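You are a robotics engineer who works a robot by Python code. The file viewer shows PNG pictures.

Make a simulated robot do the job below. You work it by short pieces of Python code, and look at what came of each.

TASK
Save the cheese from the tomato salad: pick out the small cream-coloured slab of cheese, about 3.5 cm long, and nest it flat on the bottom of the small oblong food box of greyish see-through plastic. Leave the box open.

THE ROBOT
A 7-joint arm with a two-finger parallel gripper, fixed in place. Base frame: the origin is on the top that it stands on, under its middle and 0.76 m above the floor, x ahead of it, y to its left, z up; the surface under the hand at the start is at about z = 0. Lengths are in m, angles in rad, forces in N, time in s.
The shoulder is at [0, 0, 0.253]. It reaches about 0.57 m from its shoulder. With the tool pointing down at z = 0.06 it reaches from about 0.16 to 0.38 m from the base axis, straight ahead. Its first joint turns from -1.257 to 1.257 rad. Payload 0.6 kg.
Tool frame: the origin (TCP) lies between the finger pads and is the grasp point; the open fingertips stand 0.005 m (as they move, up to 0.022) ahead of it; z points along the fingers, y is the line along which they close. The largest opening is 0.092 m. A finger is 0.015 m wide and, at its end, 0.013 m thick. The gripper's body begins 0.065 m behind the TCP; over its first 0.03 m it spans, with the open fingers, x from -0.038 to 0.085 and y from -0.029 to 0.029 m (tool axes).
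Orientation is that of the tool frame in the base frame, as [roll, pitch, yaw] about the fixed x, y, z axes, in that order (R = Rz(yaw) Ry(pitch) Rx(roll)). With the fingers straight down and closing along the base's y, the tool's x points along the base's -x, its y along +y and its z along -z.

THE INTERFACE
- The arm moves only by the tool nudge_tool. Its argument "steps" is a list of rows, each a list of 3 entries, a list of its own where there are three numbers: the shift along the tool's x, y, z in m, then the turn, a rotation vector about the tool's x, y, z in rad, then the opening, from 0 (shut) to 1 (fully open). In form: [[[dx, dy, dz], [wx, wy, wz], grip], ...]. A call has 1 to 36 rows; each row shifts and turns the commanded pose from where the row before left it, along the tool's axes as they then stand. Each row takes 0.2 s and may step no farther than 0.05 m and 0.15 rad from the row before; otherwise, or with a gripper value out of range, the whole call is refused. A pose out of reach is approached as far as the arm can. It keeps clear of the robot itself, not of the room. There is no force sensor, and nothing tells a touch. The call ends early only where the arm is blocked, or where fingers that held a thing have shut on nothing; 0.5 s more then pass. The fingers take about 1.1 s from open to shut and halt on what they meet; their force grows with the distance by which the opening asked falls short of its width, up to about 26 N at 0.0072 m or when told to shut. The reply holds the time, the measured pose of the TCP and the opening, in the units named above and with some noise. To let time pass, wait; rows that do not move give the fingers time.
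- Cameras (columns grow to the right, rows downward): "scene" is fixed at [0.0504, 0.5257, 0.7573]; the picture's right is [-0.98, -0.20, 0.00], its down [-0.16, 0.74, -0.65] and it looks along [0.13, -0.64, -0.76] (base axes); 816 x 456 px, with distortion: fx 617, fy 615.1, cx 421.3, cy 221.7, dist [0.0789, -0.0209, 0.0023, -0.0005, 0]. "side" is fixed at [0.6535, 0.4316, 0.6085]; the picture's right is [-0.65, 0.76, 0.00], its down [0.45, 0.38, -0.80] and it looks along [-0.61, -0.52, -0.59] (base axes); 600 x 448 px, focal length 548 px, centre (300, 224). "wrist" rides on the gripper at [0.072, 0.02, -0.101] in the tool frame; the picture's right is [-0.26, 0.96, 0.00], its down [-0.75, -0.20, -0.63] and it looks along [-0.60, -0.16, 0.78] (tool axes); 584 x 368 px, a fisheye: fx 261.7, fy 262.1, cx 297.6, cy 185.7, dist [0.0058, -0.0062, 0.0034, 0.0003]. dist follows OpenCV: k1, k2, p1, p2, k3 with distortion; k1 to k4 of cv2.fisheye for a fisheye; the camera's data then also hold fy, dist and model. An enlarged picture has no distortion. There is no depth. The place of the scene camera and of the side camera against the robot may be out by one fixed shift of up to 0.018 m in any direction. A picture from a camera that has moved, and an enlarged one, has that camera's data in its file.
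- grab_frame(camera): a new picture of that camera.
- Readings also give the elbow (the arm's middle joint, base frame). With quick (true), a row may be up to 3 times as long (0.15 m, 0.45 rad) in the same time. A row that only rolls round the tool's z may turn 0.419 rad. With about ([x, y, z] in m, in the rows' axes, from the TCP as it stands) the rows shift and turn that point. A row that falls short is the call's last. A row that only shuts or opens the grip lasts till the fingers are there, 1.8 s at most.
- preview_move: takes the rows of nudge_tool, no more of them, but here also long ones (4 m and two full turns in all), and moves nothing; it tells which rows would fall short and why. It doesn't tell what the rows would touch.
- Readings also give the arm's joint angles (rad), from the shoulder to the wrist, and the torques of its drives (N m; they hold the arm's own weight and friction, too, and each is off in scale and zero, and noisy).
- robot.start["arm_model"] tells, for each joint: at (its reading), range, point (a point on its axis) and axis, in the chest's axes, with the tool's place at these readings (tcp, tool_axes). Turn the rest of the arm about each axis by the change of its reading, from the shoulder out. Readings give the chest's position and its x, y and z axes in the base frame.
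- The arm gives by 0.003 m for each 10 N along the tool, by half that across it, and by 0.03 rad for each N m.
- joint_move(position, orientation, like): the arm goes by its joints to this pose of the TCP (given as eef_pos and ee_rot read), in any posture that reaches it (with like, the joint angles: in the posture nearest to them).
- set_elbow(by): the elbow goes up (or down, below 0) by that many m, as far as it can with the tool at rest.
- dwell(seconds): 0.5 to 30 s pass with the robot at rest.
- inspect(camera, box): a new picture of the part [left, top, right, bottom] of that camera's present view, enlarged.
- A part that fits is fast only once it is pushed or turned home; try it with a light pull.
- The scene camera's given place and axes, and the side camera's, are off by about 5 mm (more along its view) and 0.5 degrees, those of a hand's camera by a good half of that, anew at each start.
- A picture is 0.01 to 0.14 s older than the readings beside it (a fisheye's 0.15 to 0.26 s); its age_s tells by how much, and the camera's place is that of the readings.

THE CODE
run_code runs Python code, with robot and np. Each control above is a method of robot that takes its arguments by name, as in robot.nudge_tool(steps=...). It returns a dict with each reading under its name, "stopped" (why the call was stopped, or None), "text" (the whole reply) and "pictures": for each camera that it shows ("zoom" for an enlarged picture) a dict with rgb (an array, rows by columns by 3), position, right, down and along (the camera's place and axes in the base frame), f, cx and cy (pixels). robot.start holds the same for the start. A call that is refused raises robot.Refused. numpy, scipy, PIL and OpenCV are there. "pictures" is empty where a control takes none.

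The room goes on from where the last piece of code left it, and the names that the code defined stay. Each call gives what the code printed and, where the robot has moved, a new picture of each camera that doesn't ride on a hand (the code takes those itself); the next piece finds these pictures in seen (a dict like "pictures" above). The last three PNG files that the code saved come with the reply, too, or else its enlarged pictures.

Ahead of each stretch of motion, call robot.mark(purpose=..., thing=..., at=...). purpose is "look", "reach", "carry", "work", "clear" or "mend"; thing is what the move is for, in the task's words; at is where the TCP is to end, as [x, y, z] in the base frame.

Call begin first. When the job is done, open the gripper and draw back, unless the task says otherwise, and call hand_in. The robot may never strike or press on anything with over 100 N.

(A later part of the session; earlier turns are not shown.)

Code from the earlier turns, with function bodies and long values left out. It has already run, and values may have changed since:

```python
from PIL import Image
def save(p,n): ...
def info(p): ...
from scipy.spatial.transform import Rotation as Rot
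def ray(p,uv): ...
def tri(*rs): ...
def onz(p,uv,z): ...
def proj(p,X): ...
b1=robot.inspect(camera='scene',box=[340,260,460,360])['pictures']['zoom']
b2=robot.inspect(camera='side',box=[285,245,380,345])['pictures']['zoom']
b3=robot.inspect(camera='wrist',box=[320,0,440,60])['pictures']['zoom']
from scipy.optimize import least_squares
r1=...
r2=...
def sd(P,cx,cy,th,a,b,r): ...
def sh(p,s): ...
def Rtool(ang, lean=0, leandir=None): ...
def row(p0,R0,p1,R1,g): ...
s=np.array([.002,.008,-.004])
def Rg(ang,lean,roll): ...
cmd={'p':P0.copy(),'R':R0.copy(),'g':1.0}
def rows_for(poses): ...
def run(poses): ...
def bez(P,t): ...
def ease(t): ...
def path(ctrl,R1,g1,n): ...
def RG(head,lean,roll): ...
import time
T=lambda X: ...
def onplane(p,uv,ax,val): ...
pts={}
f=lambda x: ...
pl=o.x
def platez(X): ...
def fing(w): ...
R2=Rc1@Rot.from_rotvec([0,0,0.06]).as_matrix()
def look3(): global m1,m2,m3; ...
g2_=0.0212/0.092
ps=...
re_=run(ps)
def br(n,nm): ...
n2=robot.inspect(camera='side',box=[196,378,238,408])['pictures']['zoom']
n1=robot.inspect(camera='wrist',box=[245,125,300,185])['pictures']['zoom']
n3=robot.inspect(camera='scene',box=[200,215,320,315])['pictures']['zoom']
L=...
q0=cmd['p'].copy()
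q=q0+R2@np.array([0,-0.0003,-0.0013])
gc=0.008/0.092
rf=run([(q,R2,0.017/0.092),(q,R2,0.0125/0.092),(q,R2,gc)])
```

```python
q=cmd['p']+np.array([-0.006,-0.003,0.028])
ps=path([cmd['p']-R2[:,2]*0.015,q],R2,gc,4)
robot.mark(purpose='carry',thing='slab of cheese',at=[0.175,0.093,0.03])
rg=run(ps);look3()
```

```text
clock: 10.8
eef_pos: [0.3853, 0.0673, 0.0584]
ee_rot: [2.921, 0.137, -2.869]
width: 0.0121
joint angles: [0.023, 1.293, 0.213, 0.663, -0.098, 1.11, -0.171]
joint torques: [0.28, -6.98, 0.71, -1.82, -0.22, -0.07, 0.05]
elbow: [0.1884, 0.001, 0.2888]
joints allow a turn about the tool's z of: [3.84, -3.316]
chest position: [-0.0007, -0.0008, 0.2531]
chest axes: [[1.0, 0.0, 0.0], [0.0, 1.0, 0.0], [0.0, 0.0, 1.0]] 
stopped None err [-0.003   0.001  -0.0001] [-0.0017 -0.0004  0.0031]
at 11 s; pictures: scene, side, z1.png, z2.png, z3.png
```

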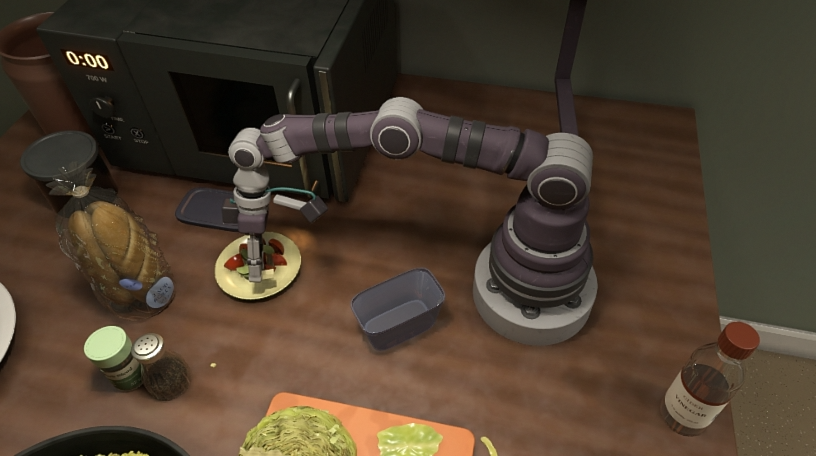

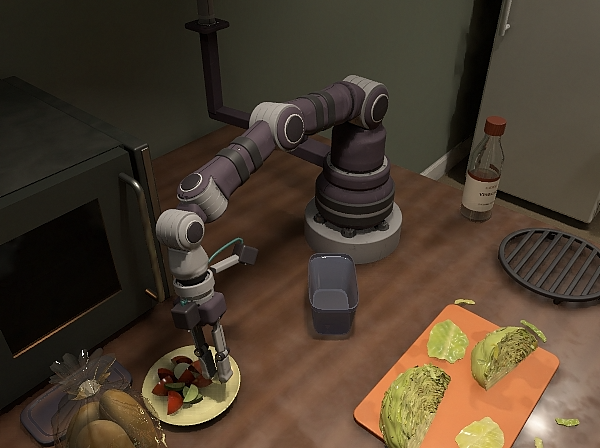

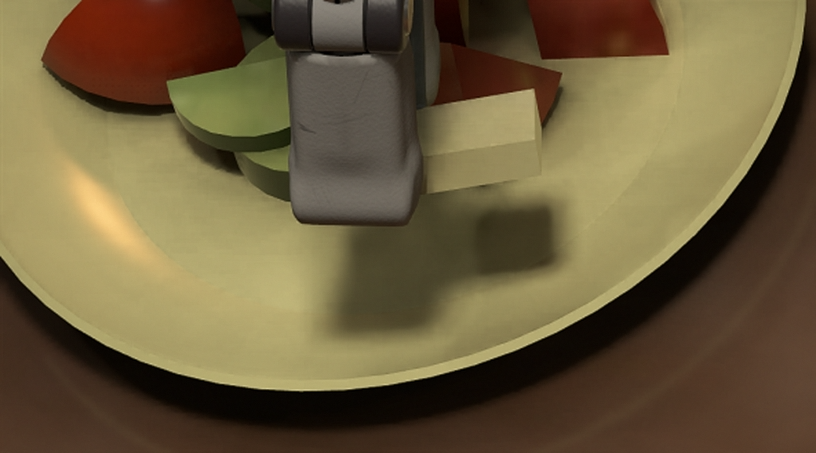

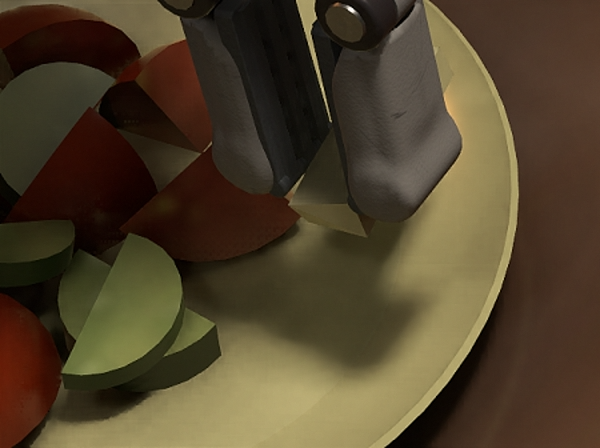

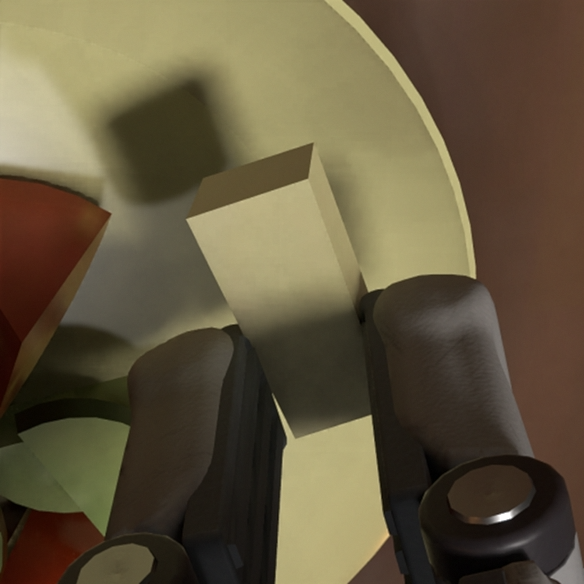

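```python
Rm=Rot.from_euler('xyz',rg['ee_rot']).as_matrix();Pm=m3['position']-Rm@np.array([.072,.02,-.101]);print(Pm,rg['eef_pos'])
L={'in near':[(m3,(241,326)),(sh(m2,s),(331,124))],'in far':[(m3,(287,440)),(sh(m2,s),(284,197))],
'A':[(m3,(187,219)),(sh(m1,s),(533,88))],'B':[(m3,(308,178)),(sh(m1,s),(535,139))],'Bb':[(m3,(314,143)),(sh(m1,s),(541,174))],'Ab':[(m3,(203,178)),(sh(m1,s),(540,122))],
'D':[(m3,(296,438)),(sh(m2,s),(288,203))]}
for k,l in L.items():
    X,e=tri(*[ray(*a) for a in l]);print(k,X,T(X),e)
print('Cb',onplane(sh(m2,s),(367,237),1,.0098))
# box again with the shift s
f=lambda x:[sd(onz(p,u,x[6]),*x[:6]) for p,rr in [(sh(b1,s),r1),(sh(b2,s),r2)] for u in rr]
o=least_squares(f,[.19,.1,.7,.055,.035,.015,.06]);print(o.x,np.std(o.fun));bx=o.x
fl1=[(248,300),(262,278),(300,255),(380,218),(460,187),(490,182),(515,197),(533,225)]
fl2=[(213,260),(215,222),(228,204),(260,198),(330,198),(355,207),(368,230),(373,275)]
fl3=[(55,115),(70,65),(105,5),(220,3),(310,108),(346,170),(335,215),(275,298),(243,318),(210,308)]
for sets in (2,3):
    f=lambda x:[sd(onz(p,u,x[3]),bx[0],bx[1],bx[2],x[0],x[1],x[2]) for p,rr in [(sh(b1,s),fl1),(sh(b2,s),fl2),(b3,fl3)][:sets] for u in rr]
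    o=least_squares(f,[.05,.027,.015,.003]);print(o.x,np.std(o.fun))
def RP(ang,pitch): return Rtool(ang)@Rot.from_rotvec([0,pitch,0]).as_matrix()
for ang in (0.69,1.0,1.3,2.26):
  for pitch in (0,-0.12,-0.2):
    R3=RP(ang,pitch);p=np.array([bx[0],bx[1],0.004])-R3@np.array([.009,0,.025])
    print(ang,pitch,R3[:,2],robot.preview_move(steps=rows_for([(p+[0,0,.09],R3,gc),(p,R3,gc)]))['text'][:150])
```

```text
[0.3862 0.0679 0.059 ] [0.3853, 0.0673, 0.0584]
in near [0.3803 0.0676 0.0407] [ 8.2 -2.5 17.1] [0.0004, 0.0004]
in far [0.3949 0.0727 0.0411] [-7.1 -2.  19. ] [0.0003, 0.0003]
A [0.3666 0.0626 0.0415] [22.5 -3.  14.2] [0.0006, 0.0006]
B [0.362  0.0729 0.0445] [23.8  8.6 13.6] [0.0007, 0.0007]
Bb [0.3615 0.0749 0.0389] [24.5  9.4 19.4] [0.0008, 0.0008]
Ab [0.3655 0.065  0.0368] [23.6 -1.4 19.3] [0.0005, 0.0005]
D [0.3951 0.0737 0.0408] [-7.6 -1.1 19.7] [0.0003, 0.0003]
Cb [-4.6  9.8 26.4]
[0.1753 0.0945 0.6997 0.0597 0.034  0.0196 0.0689] 0.0010154066817563408
[0.0461 0.0263 0.0138 0.0074] 0.0008401302781008024
[0.0466 0.0261 0.0126 0.0066] 0.0016703821762292948
0.69 0 [ 0.  0. -1.] every row is in reach
0.69 -0.12 [ 0.0762 -0.0923 -0.9928] every row is in reach
0.69 -0.2 [ 0.1265 -0.1532 -0.9801] every row is in reach
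1.0 0 [ 0.  0. -1.] every row is in reach
1.0 -0.12 [ 0.1007 -0.0647 -0.9928] every row is in reach
1.0 -0.2 [ 0.1672 -0.1073 -0.9801] every row is in reach
1.3 0 [ 0.  0. -1.] every row is in reach
1.3 -0.12 [ 0.1153 -0.032  -0.9928] every row is in reach
1.3 -0.2 [ 0.1914 -0.0531 -0.9801] every row is in reach
2.26 0 [ 0.  0. -1.] every row is in reach
2.26 -0.12 [ 0.0924  0.0761 -0.9928] every row is in reach
2.26 -0.2 [ 0.1533  0.1263 -0.9801] every row is in reach
at 11 s; pictures: scene, side
```

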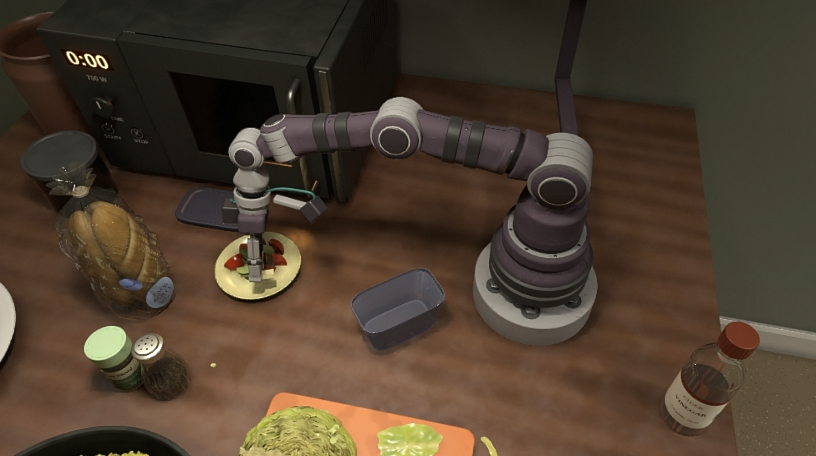

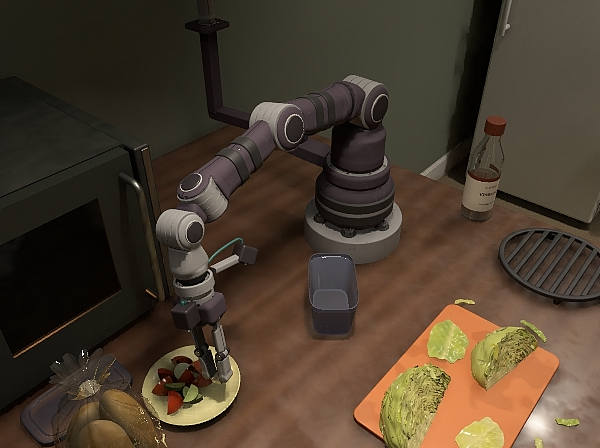

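```python
R3=RP(0.71,-0.2);cb=np.array([.0090,.004,.0228])
pf=np.array([bx[0],bx[1],0.007])-R3@cb
ph=pf+[0,0,0.068]
ps=path([cmd['p']+[-0.02,0,0.09],ph+[0.02,0,0.06],ph+[0,0,0.04],ph],R3,gc,14)
for p,R,g in ps: print(p+R@cb,round(sd(p+R@cb,*bx[:6]),3))
rw=rows_for(ps);print(max(np.linalg.norm(r[0]) for r in rw),max(np.linalg.norm(r[1]) for r in rw))
t=robot.preview_move(steps=rows_for(ps+[(pf,R3,gc)]))['text'];print(t)
def lookb():
    global m1,m2,m3
    time.sleep(0.4)
    m1=robot.inspect(camera='scene',box=[340,255,460,360])['pictures']['zoom'];  br(m1,'z1.png')
    m2=robot.inspect(camera='side',box=[285,240,380,345])['pictures']['zoom'];  br(m2,'z2.png')
    m3=robot.inspect(camera='wrist',box=[170,20,410,230])['pictures']['zoom'];  br(m3,'z3.png')
if 'every row' in t:
    robot.mark(purpose='carry',thing='slab of cheese',at=pf.tolist())
    rh=run(ps);lookb()
```

```text
[0.3789 0.0733 0.0412] 0.148
[0.3735 0.0738 0.0545] 0.143
[0.3608 0.0752 0.0721] 0.13
[0.3386 0.0778 0.0899] 0.108
[0.3083 0.0814 0.1046] 0.078
[0.2738 0.0855 0.1143] 0.044
[0.2404 0.0894 0.1181] 0.012
[0.2127 0.0923 0.1165] -0.008
[0.1933 0.0941 0.1106] -0.022
[0.182  0.0949 0.1019] -0.03
[0.1769 0.095  0.0923] -0.033
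[0.1753 0.0948 0.0836] -0.034
[0.1752 0.0946 0.0773] -0.034
[0.1753 0.0945 0.075 ] -0.034
0.03701533086670352 0.1268616031017524
every row is in reach
clock: 14.0
eef_pos: [0.1697, 0.0906, 0.0971]
ee_rot: [3.14, 0.199, 2.282]
width: 0.0121
joint angles: [-0.12, 0.347, 0.738, 2.335, 0.499, 0.511, 1.435]
joint torques: [-0.13, -2.52, 0.65, -1.01, 0.17, -0.13, 0.04]
elbow: [0.0757, 0.0247, 0.4243]
joints allow a turn about the tool's z of: [1.571, -4.363]
chest position: [-0.0007, -0.0008, 0.2531]
chest axes: [[1.0, 0.0, 0.0], [0.0, 1.0, 0.0], [0.0, 0.0, 1.0]] 
stopped None err [-0.0053  0.002  -0.002 ] [-0.0018  0.001  -0.0012]
at 14 s; pictures: scene, side, z1.png, z2.png, z3.png
```

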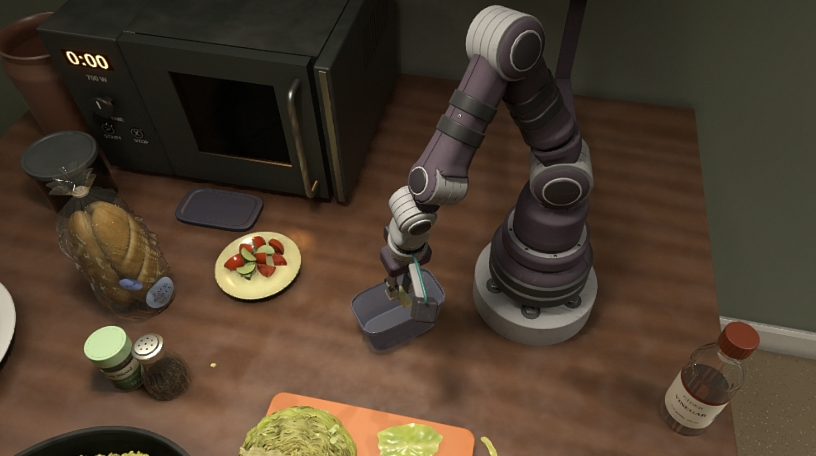

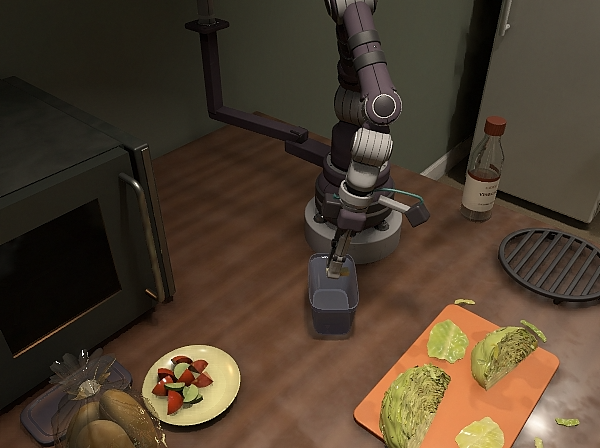

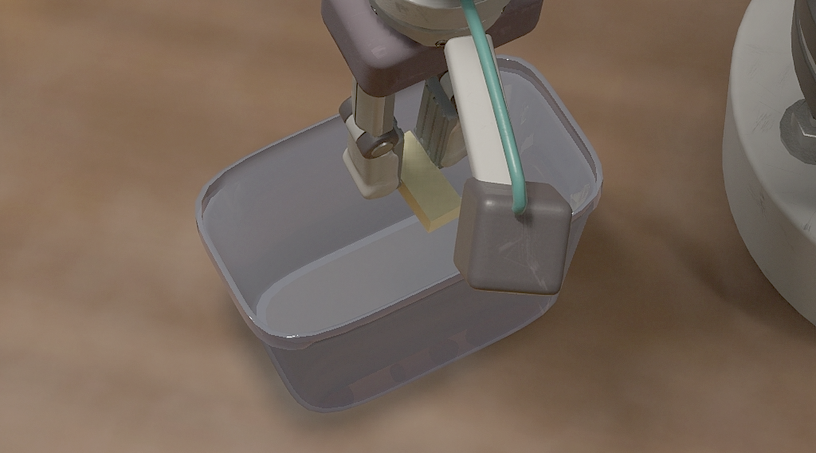

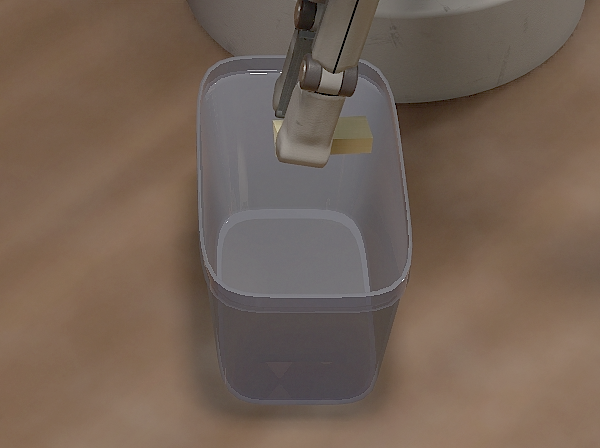

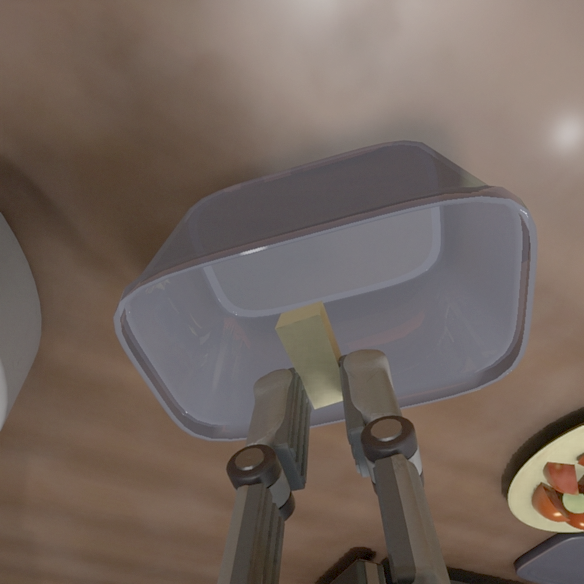

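```python
Rb=Rot.from_rotvec([0,0,bx[2]]).as_matrix();Bf=lambda X:np.round(1000*Rb.T@(X-[bx[0],bx[1],0]),1)
Rm=Rot.from_euler('xyz',rh['ee_rot']).as_matrix();Pm=m3['position']-Rm@np.array([.072,.02,-.101]);print(Pm,rh['eef_pos'])
for k,a,b in [('B',(431,221),(372,138)),('Bb',(429,233),(372,152)),('D',(410,131),(273,120))]:
    X,e=tri(ray(sh(m1,s),a),ray(sh(m2,s),b));print(k,Bf(X),T(X),e)
rw3=[(118,315),(135,290),(180,268),(260,247),(350,220),(440,198),(490,194),(520,205),(532,235),(530,290),(523,345),(505,375),(470,391),(410,403),(320,423),(225,439),(195,434),(170,410),(140,365)]
fw3=[(205,270),(216,295),(235,313),(260,317),(335,298),(400,281),(430,268),(440,245),(440,210)]
f=lambda x:[sd(onz(m3,u,x[3]),x[0],x[1],x[2],*bx[3:6]) for u in rw3]
o=least_squares(f,[.175,.094,.7,.068]);print(o.x,np.std(o.fun));bw=o.x
f=lambda x:[sd(onz(p,u,x[3]),bx[0],bx[1],bx[2],x[0],x[1],x[2]) for p,rr in [(sh(b1,s),fl1),(sh(b2,s),fl2)] for u in rr]+[sd(onz(m3,u,x[3]+bw[3]-bx[6]),bw[0],bw[1],bw[2],x[0],x[1],x[2]) for u in fw3]
o=least_squares(f,[.05,.027,.015,.003]);print(o.x,np.std(o.fun))
# outer foot outline (near side) together with the inner floor outline (far side)
ft1=[(285,390),(305,406),(330,409),(380,392),(450,360),(520,328),(552,305)];ft2=[(225,385),(245,399),(300,403),(350,401),(372,390)];ft3=[(195,205),(220,190),(300,168),(380,145),(410,141)]
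f=lambda x:[sd(onz(p,u,x[3]),bx[0],bx[1],bx[2],x[0],x[1],x[2]) for p,rr in [(sh(b1,s),fl1),(sh(b2,s),fl2)] for u in rr]+[sd(onz(p,u,x[3]-.0015),bx[0],bx[1],bx[2],x[0],x[1],x[2])-.001 for p,rr in [(sh(b1,s),ft1),(sh(b2,s),ft2)] for u in rr]
o=least_squares(f,[.05,.027,.015,.003]);print(o.x,np.std(o.fun))
f=lambda x:[sd(onz(p,u,x[3]),x[4],x[5],bx[2],x[0],x[1],x[2]) for p,rr in [(sh(b1,s),fl1),(sh(b2,s),fl2)] for u in rr]+[sd(onz(p,u,x[3]-.0015),x[4],x[5],bx[2],x[0],x[1],x[2])-.001 for p,rr in [(sh(b1,s),ft1),(sh(b2,s),ft2)] for u in rr]
o=least_squares(f,[.05,.027,.015,.003,.175,.094]);print(o.x,np.std(o.fun))
```

```text
[0.1705 0.091  0.0997] [0.1697, 0.0906, 0.0971]
B [ 1.  22.9 84.4] [25.   7.2 10.6] [0.0006, 0.0006]
Bb [ 1.9 23.1 78.9] [26.3  8.1 15.9] [0.0007, 0.0007]
D [-8.6 -9.7 83.5] [-6.6 -2.8 17.8] [0.0009, 0.0009]
[0.1789 0.0911 0.6934 0.0606] 0.0006189166349773587
[0.0463 0.0263 0.014  0.0072] 0.0007094694112574166
[0.0463 0.0265 0.015  0.0073] 0.0007076717948849884
[0.0463 0.0265 0.015  0.0074 0.1753 0.0945] 0.0007073718109927454
at 14 s; pictures: none, as the robot has not moved
```

```python
d=Rb@np.array([0.0035,-0.006,0]);q0=cmd['p'].copy();pf=q0+d+[0,0,-0.0695]
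ps=path([q0+d+[0,0,-0.012],q0+d+[0,0,-0.045],pf],R3,gc,7)
t=robot.preview_move(steps=rows_for(ps))['text'];print(t)
if 'every row' in t:
    robot.mark(purpose='carry',thing='slab of cheese',at=pf.tolist())
    ri=run(ps);lookb()
```

```text
every row is in reach
clock: 15.9
eef_pos: [0.1788, 0.0863, 0.0299]
ee_rot: [3.138, 0.199, 2.28]
width: 0.0121
joint angles: [-0.223, 0.742, 0.604, 2.293, 0.604, 0.162, 1.44]
joint torques: [-0.18, -3.33, 0.55, -0.76, 0.17, -0.12, 0.01]
elbow: [0.1372, 0.0449, 0.3807]
joints allow a turn about the tool's z of: [1.571, -4.363]
chest position: [-0.0007, -0.0008, 0.2531]
chest axes: [[1.0, 0.0, 0.0], [0.0, 1.0, 0.0], [0.0, 0.0, 1.0]] 
stopped None err [-0.0028 -0.      0.0003] [-0.0034  0.001   0.0008]
at 16 s; pictures: scene, side, z1.png, z2.png, z3.png
```

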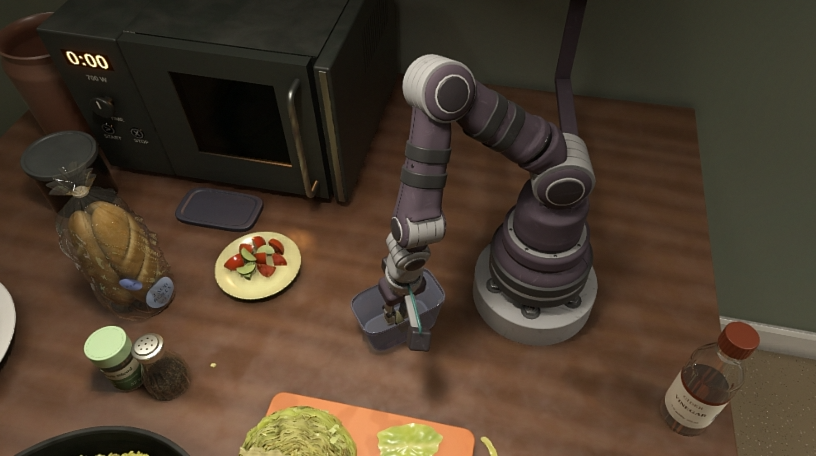

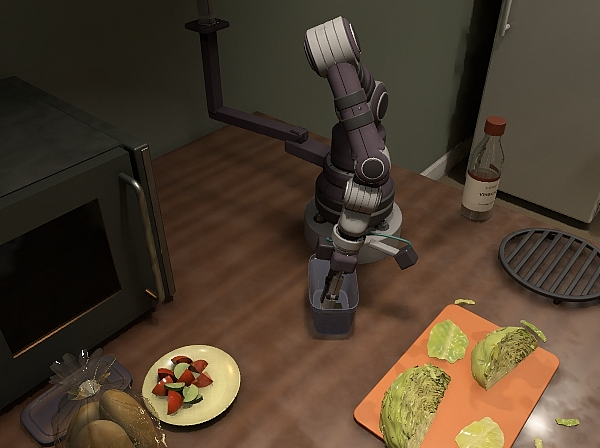

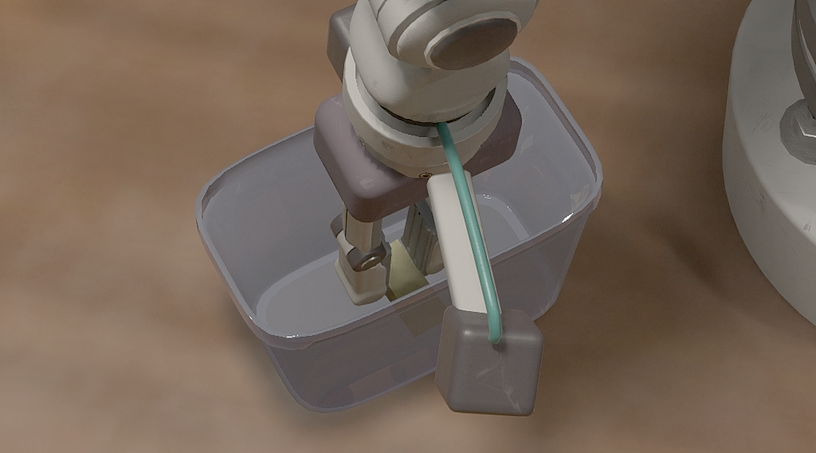

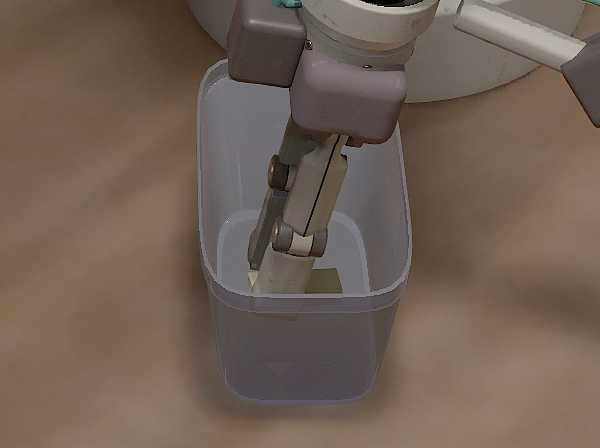

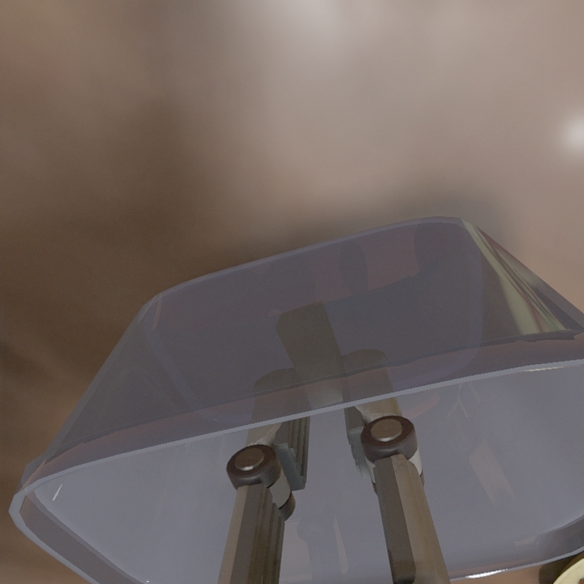

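```python
Rm=Rot.from_euler('xyz',ri['ee_rot']).as_matrix();Pm=m3['position']-Rm@np.array([.072,.02,-.101]);print(Pm,ri['eef_pos'],'cheese bottom (wrist frame)',Pm+Rm@cb)
X,e=tri(ray(sh(m1,s),(400,239)),ray(sh(m2,s),(248,270)));print('D',Bf(X),T(X),e)
n1=robot.inspect(camera='scene',box=[375,300,425,340])['pictures']['zoom']
n2=robot.inspect(camera='side',box=[308,285,358,340])['pictures']['zoom']
n3=robot.inspect(camera='wrist',box=[205,85,400,200])['pictures']['zoom']
def st(n,nm):
    a=n['rgb'].astype(float);lo,hi=np.percentile(a,[1,80]);Image.fromarray(np.clip((a-lo)/(hi-lo)*220,0,255).astype(np.uint8)).save(nm)
st(n1,'z1.png');st(n2,'z2.png');st(n3,'z3.png')
```

```text
[0.1791 0.0865 0.0306] [0.1788, 0.0863, 0.0299] cheese bottom (wrist frame) [0.1794 0.0924 0.0064]
D [ -6.6 -16.6  15. ] [-4.8 -4.5 16.8] [0.0009, 0.0009]
at 16 s; pictures: z1.png, z2.png, z3.png
```

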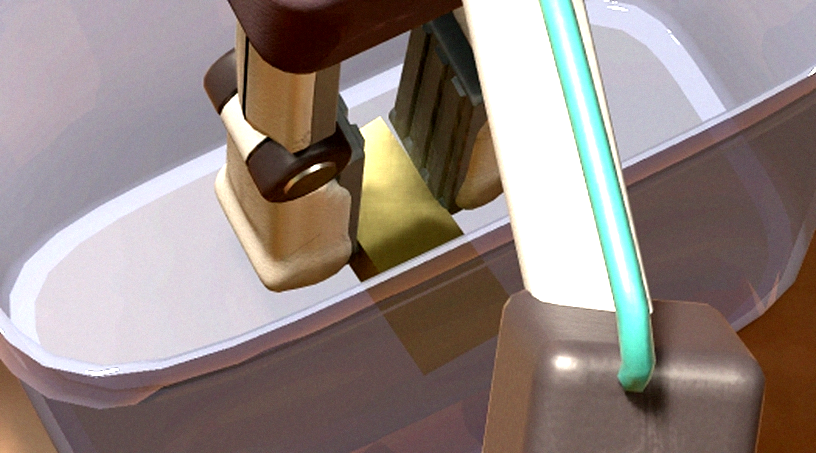

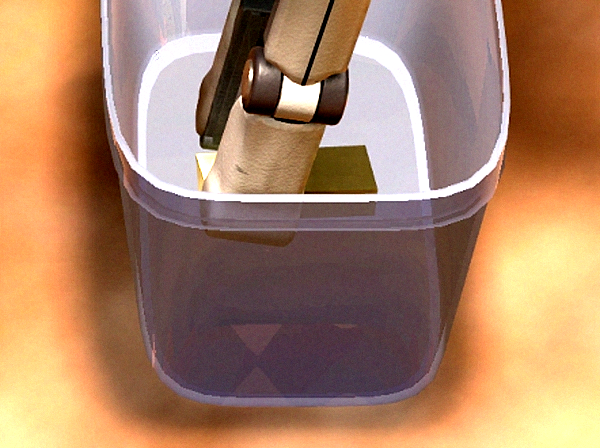

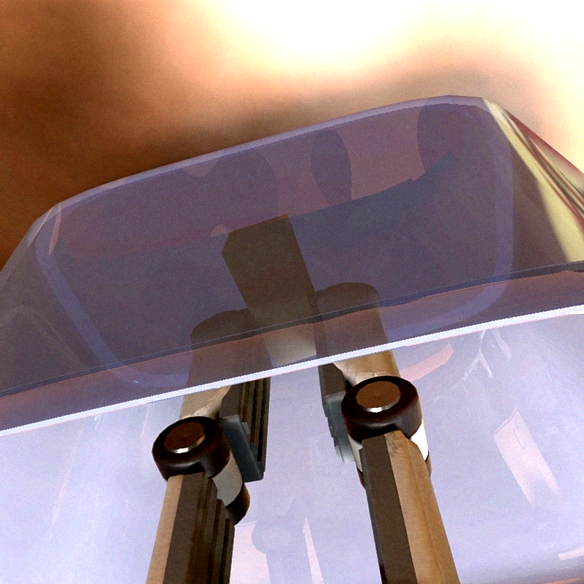

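```python
ring=[(38,240),(50,208),(80,190),(200,155),(400,103),(450,96),(490,110),(512,160),(514,240),(505,290),(480,312),(420,331),(160,388),(120,381),(90,350),(55,285)]
f=lambda x:[sd(onz(n3,u,x[3]),x[0],x[1],x[2],.0463,.0265,.015) for u in ring]
o=least_squares(f,[.175,.094,.7,.004]);print(o.x,np.std(o.fun))
for k,a,b in [('D',(382,117),(196,146)),('Bb',(425,374),(375,214))]:
    X,e=tri(ray(sh(n1,s),a),ray(sh(n2,s),b));print(k,Bf(X),e)
Pm=n3['position']-Rm@np.array([.072,.02,-.101]);print(Pm+Rm@cb)
```

```text
[ 0.1806  0.0912  0.7037 -0.0009] 0.0005591621520314291
D [ -6.  -16.6  16.1] [0.0012, 0.0012]
Bb [ 4.9 15.8 10.2] [0.0006, 0.0006]
[0.1794 0.0924 0.0064]
at 16 s; pictures: none, as the robot has not moved
```

```python
q0=cmd['p'].copy();pf=q0+[0,0,-0.0036]
robot.mark(purpose='carry',thing='slab of cheese',at=pf.tolist())
rj=run([(q0+[0,0,-0.002],R3,gc),(pf,R3,gc)]);time.sleep(0.4)
n1=robot.inspect(camera='scene',box=[375,300,425,340])['pictures']['zoom']
n2=robot.inspect(camera='side',box=[308,285,358,340])['pictures']['zoom']
n3=robot.inspect(camera='wrist',box=[205,85,400,200])['pictures']['zoom']
st(n1,'z1.png');st(n2,'z2.png');st(n3,'z3.png');print(n3['position']-Rm@np.array([.072,.02,-.101]))
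```

```text
clock: 16.6
eef_pos: [0.1796, 0.0869, 0.0277]
ee_rot: [3.138, 0.201, 2.282]
width: 0.0121
joint angles: [-0.227, 0.749, 0.6, 2.288, 0.606, 0.157, 1.438]
joint torques: [-0.29, -1.64, 0.53, -0.22, -0.21, -0.08, 0.06]
elbow: [0.1367, 0.0458, 0.3797]
joints allow a turn about the tool's z of: [1.571, -4.363]
chest position: [-0.0007, -0.0008, 0.2531]
chest axes: [[1.0, 0.0, 0.0], [0.0, 1.0, 0.0], [0.0, 0.0, 1.0]] 
stopped None err [-0.002   0.0006  0.0017] [-0.0038 -0.001  -0.0012]
[0.179  0.0866 0.0296]
at 17 s; pictures: scene, side, z1.png, z2.png, z3.png
```

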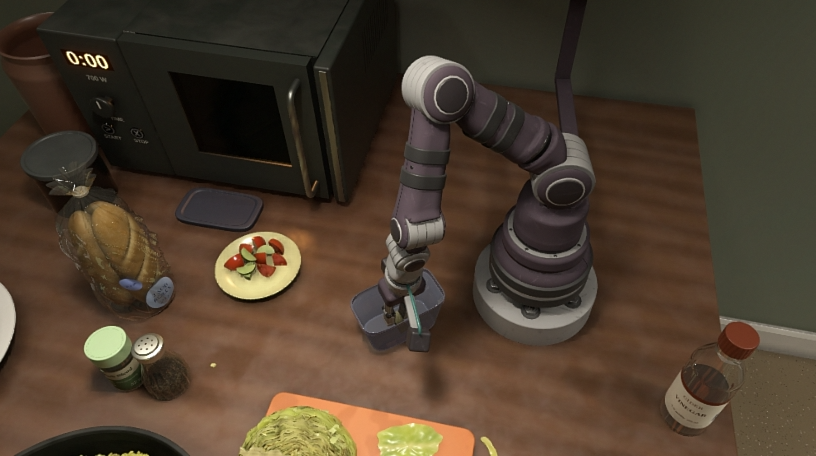

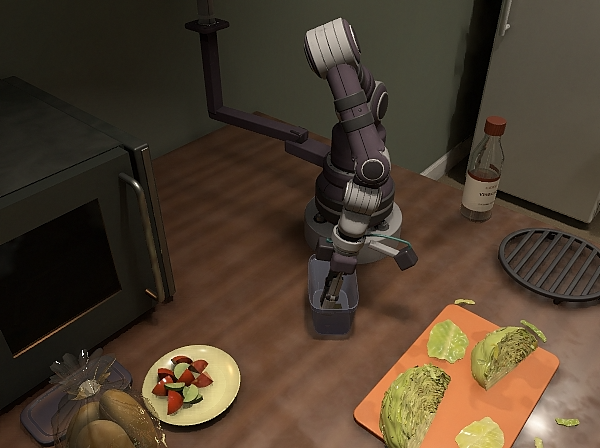

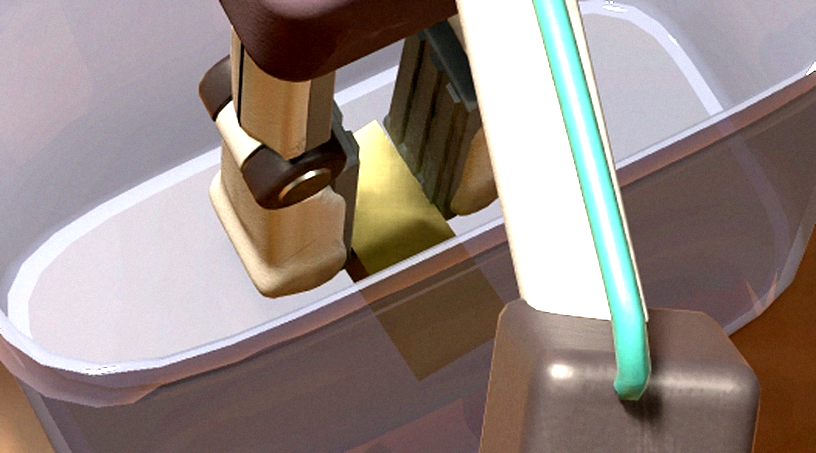

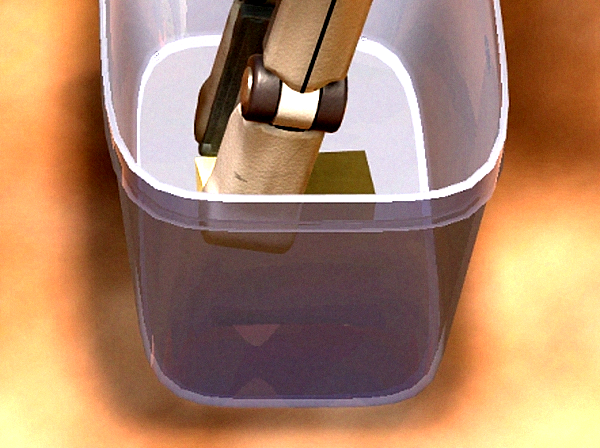

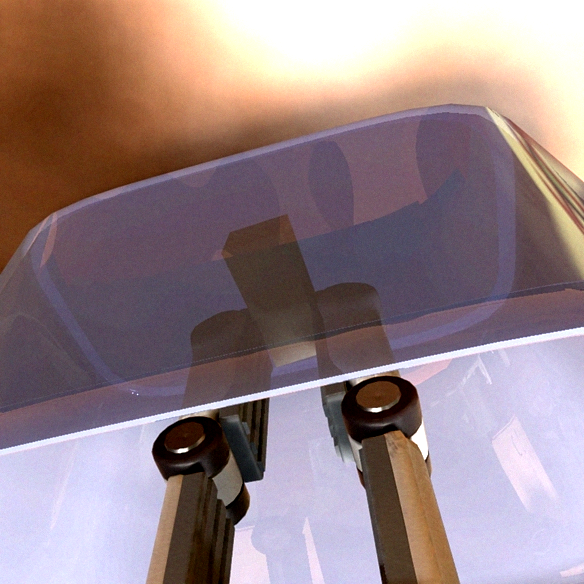

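```python
q0=cmd['p'].copy();go=0.024/0.092;pe=q0+[0,0,0.15]
ps=[(q0,R3,go)]+[(q0+np.array([0,0,0.15*ease(i/8)]),R3,go) for i in range(1,9)]
t=robot.preview_move(steps=rows_for(ps))['text'];print(t)
if 'every row' in t:
    robot.mark(purpose='clear',thing='slab of cheese',at=pe.tolist())
    rk=run(ps);time.sleep(0.5)
    n1=robot.inspect(camera='scene',box=[200,215,460,360])['pictures']['zoom'];save(n1,'z1.png')
    n2=robot.inspect(camera='side',box=[295,250,370,345])['pictures']['zoom'];br(n2,'z2.png')
    n3=robot.inspect(camera='scene',box=[360,285,440,350])['pictures']['zoom'];br(n3,'z3.png')
```

```text
every row is in reach
clock: 19.4
eef_pos: [0.1786, 0.085, 0.1755]
ee_rot: [3.138, 0.201, 2.282]
width: 0.0242
joint angles: [-0.016, 0.01, 0.705, 2.168, 0.356, 0.935, 1.288]
joint torques: [-0.02, -2.8, 0.2, -2.05, 0.19, -0.02, -0.03]
elbow: [0.0204, 0.0176, 0.4421]
joints allow a turn about the tool's z of: [1.571, -4.189]
chest position: [-0.0007, -0.0008, 0.2531]
chest axes: [[1.0, 0.0, 0.0], [0.0, 1.0, 0.0], [0.0, 0.0, 1.0]] 
stopped None err [-0.003  -0.0013 -0.0005] [-0.0038 -0.001  -0.0012]
at 19 s; pictures: scene, side, z1.png, z2.png, z3.png
```

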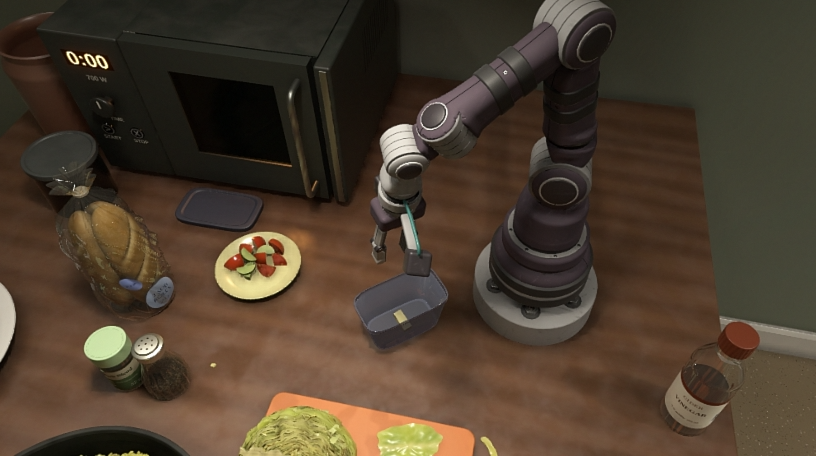

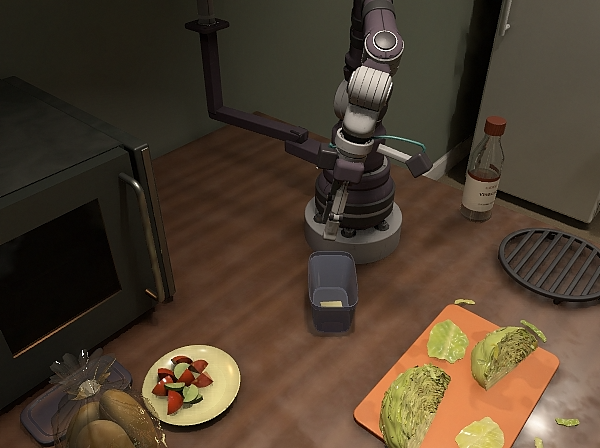

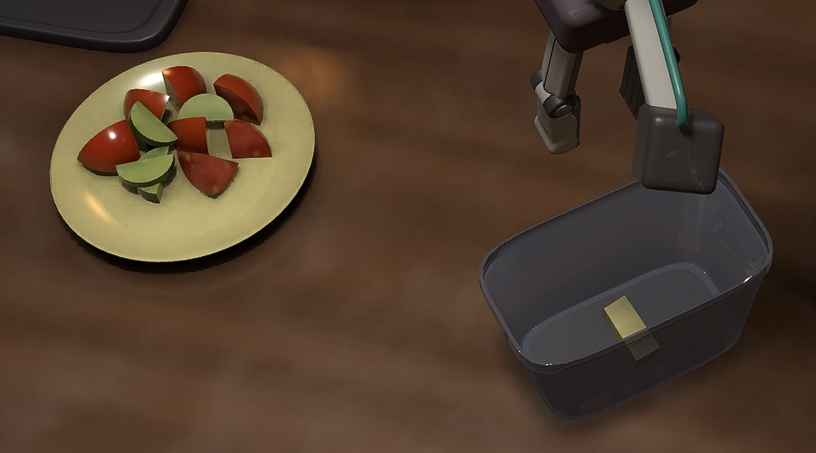

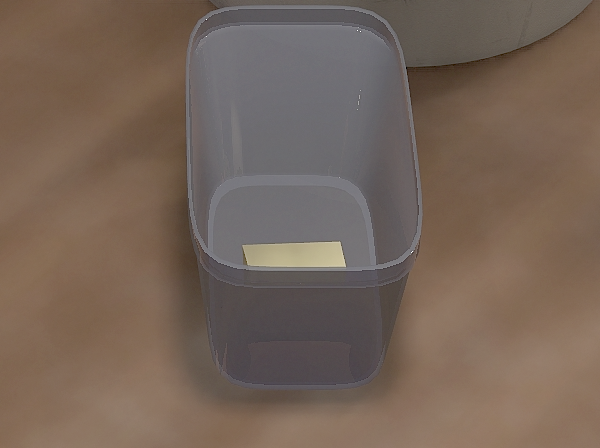

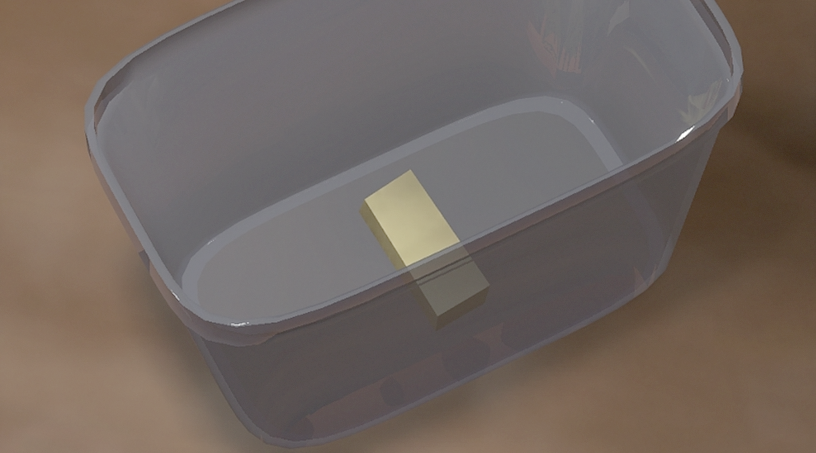

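```python
for k,a,b in [('D',(411,170),(242,245)),('A',(488,286),(341,241))]:
    X,e=tri(ray(sh(n3,s),a),ray(sh(n2,s),b));print(k,Bf(X),e)
print([Bf(onz(sh(n3,s),u,0.014)) for u in [(411,170),(364,200),(437,316),(488,286)]])
rr=[(90,115),(100,85),(140,50),(220,8),(735,60),(733,100),(690,138),(500,228),(300,315),(240,325),(190,310),(140,235)]
o=least_squares(lambda x:[sd(onz(sh(n3,s),u,bx[6]),*x,*bx[3:6]) for u in rr],bx[:3]);print(o.x-bx[:3])
w=robot.inspect(camera='wrist',box=[200,20,370,150])['pictures']['zoom'];br(w,'z1.png')
w=robot.inspect(camera='scene',box=[200,215,320,315])['pictures']['zoom'];save(w,'z2.png')
```

```text
D [-10.2 -16.8  14.4] [0.0008, 0.0008]
A [-11.1  15.1  15.5] [0.0008, 0.0008]
[array([ -9.8, -16.2,  14. ]), array([  1.7, -14.4,  14. ]), array([ 1.1, 16.2, 14. ]), array([-10.9,  15. ,  14. ])]
[-0.0033 -0.0022  0.0023]
at 19 s; pictures: z1.png, z2.png
```

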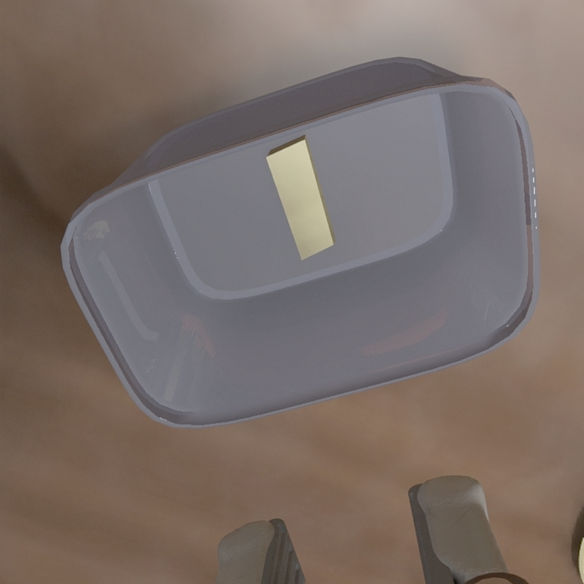

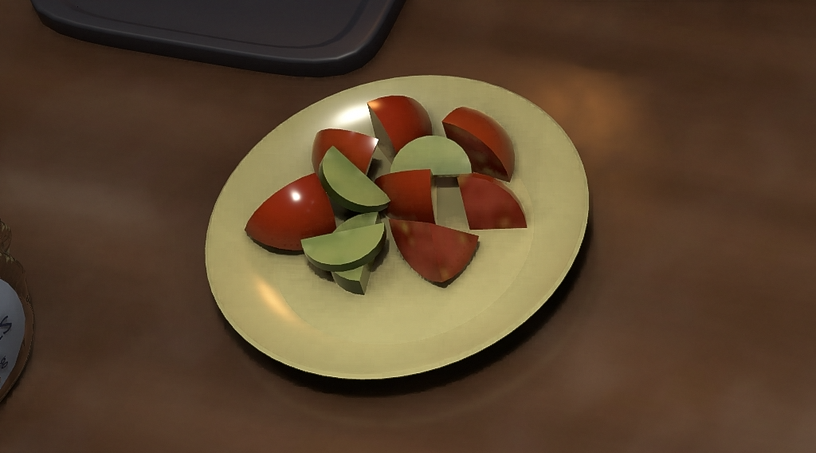

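Request:
hand_in()

```text
Handed in.
```

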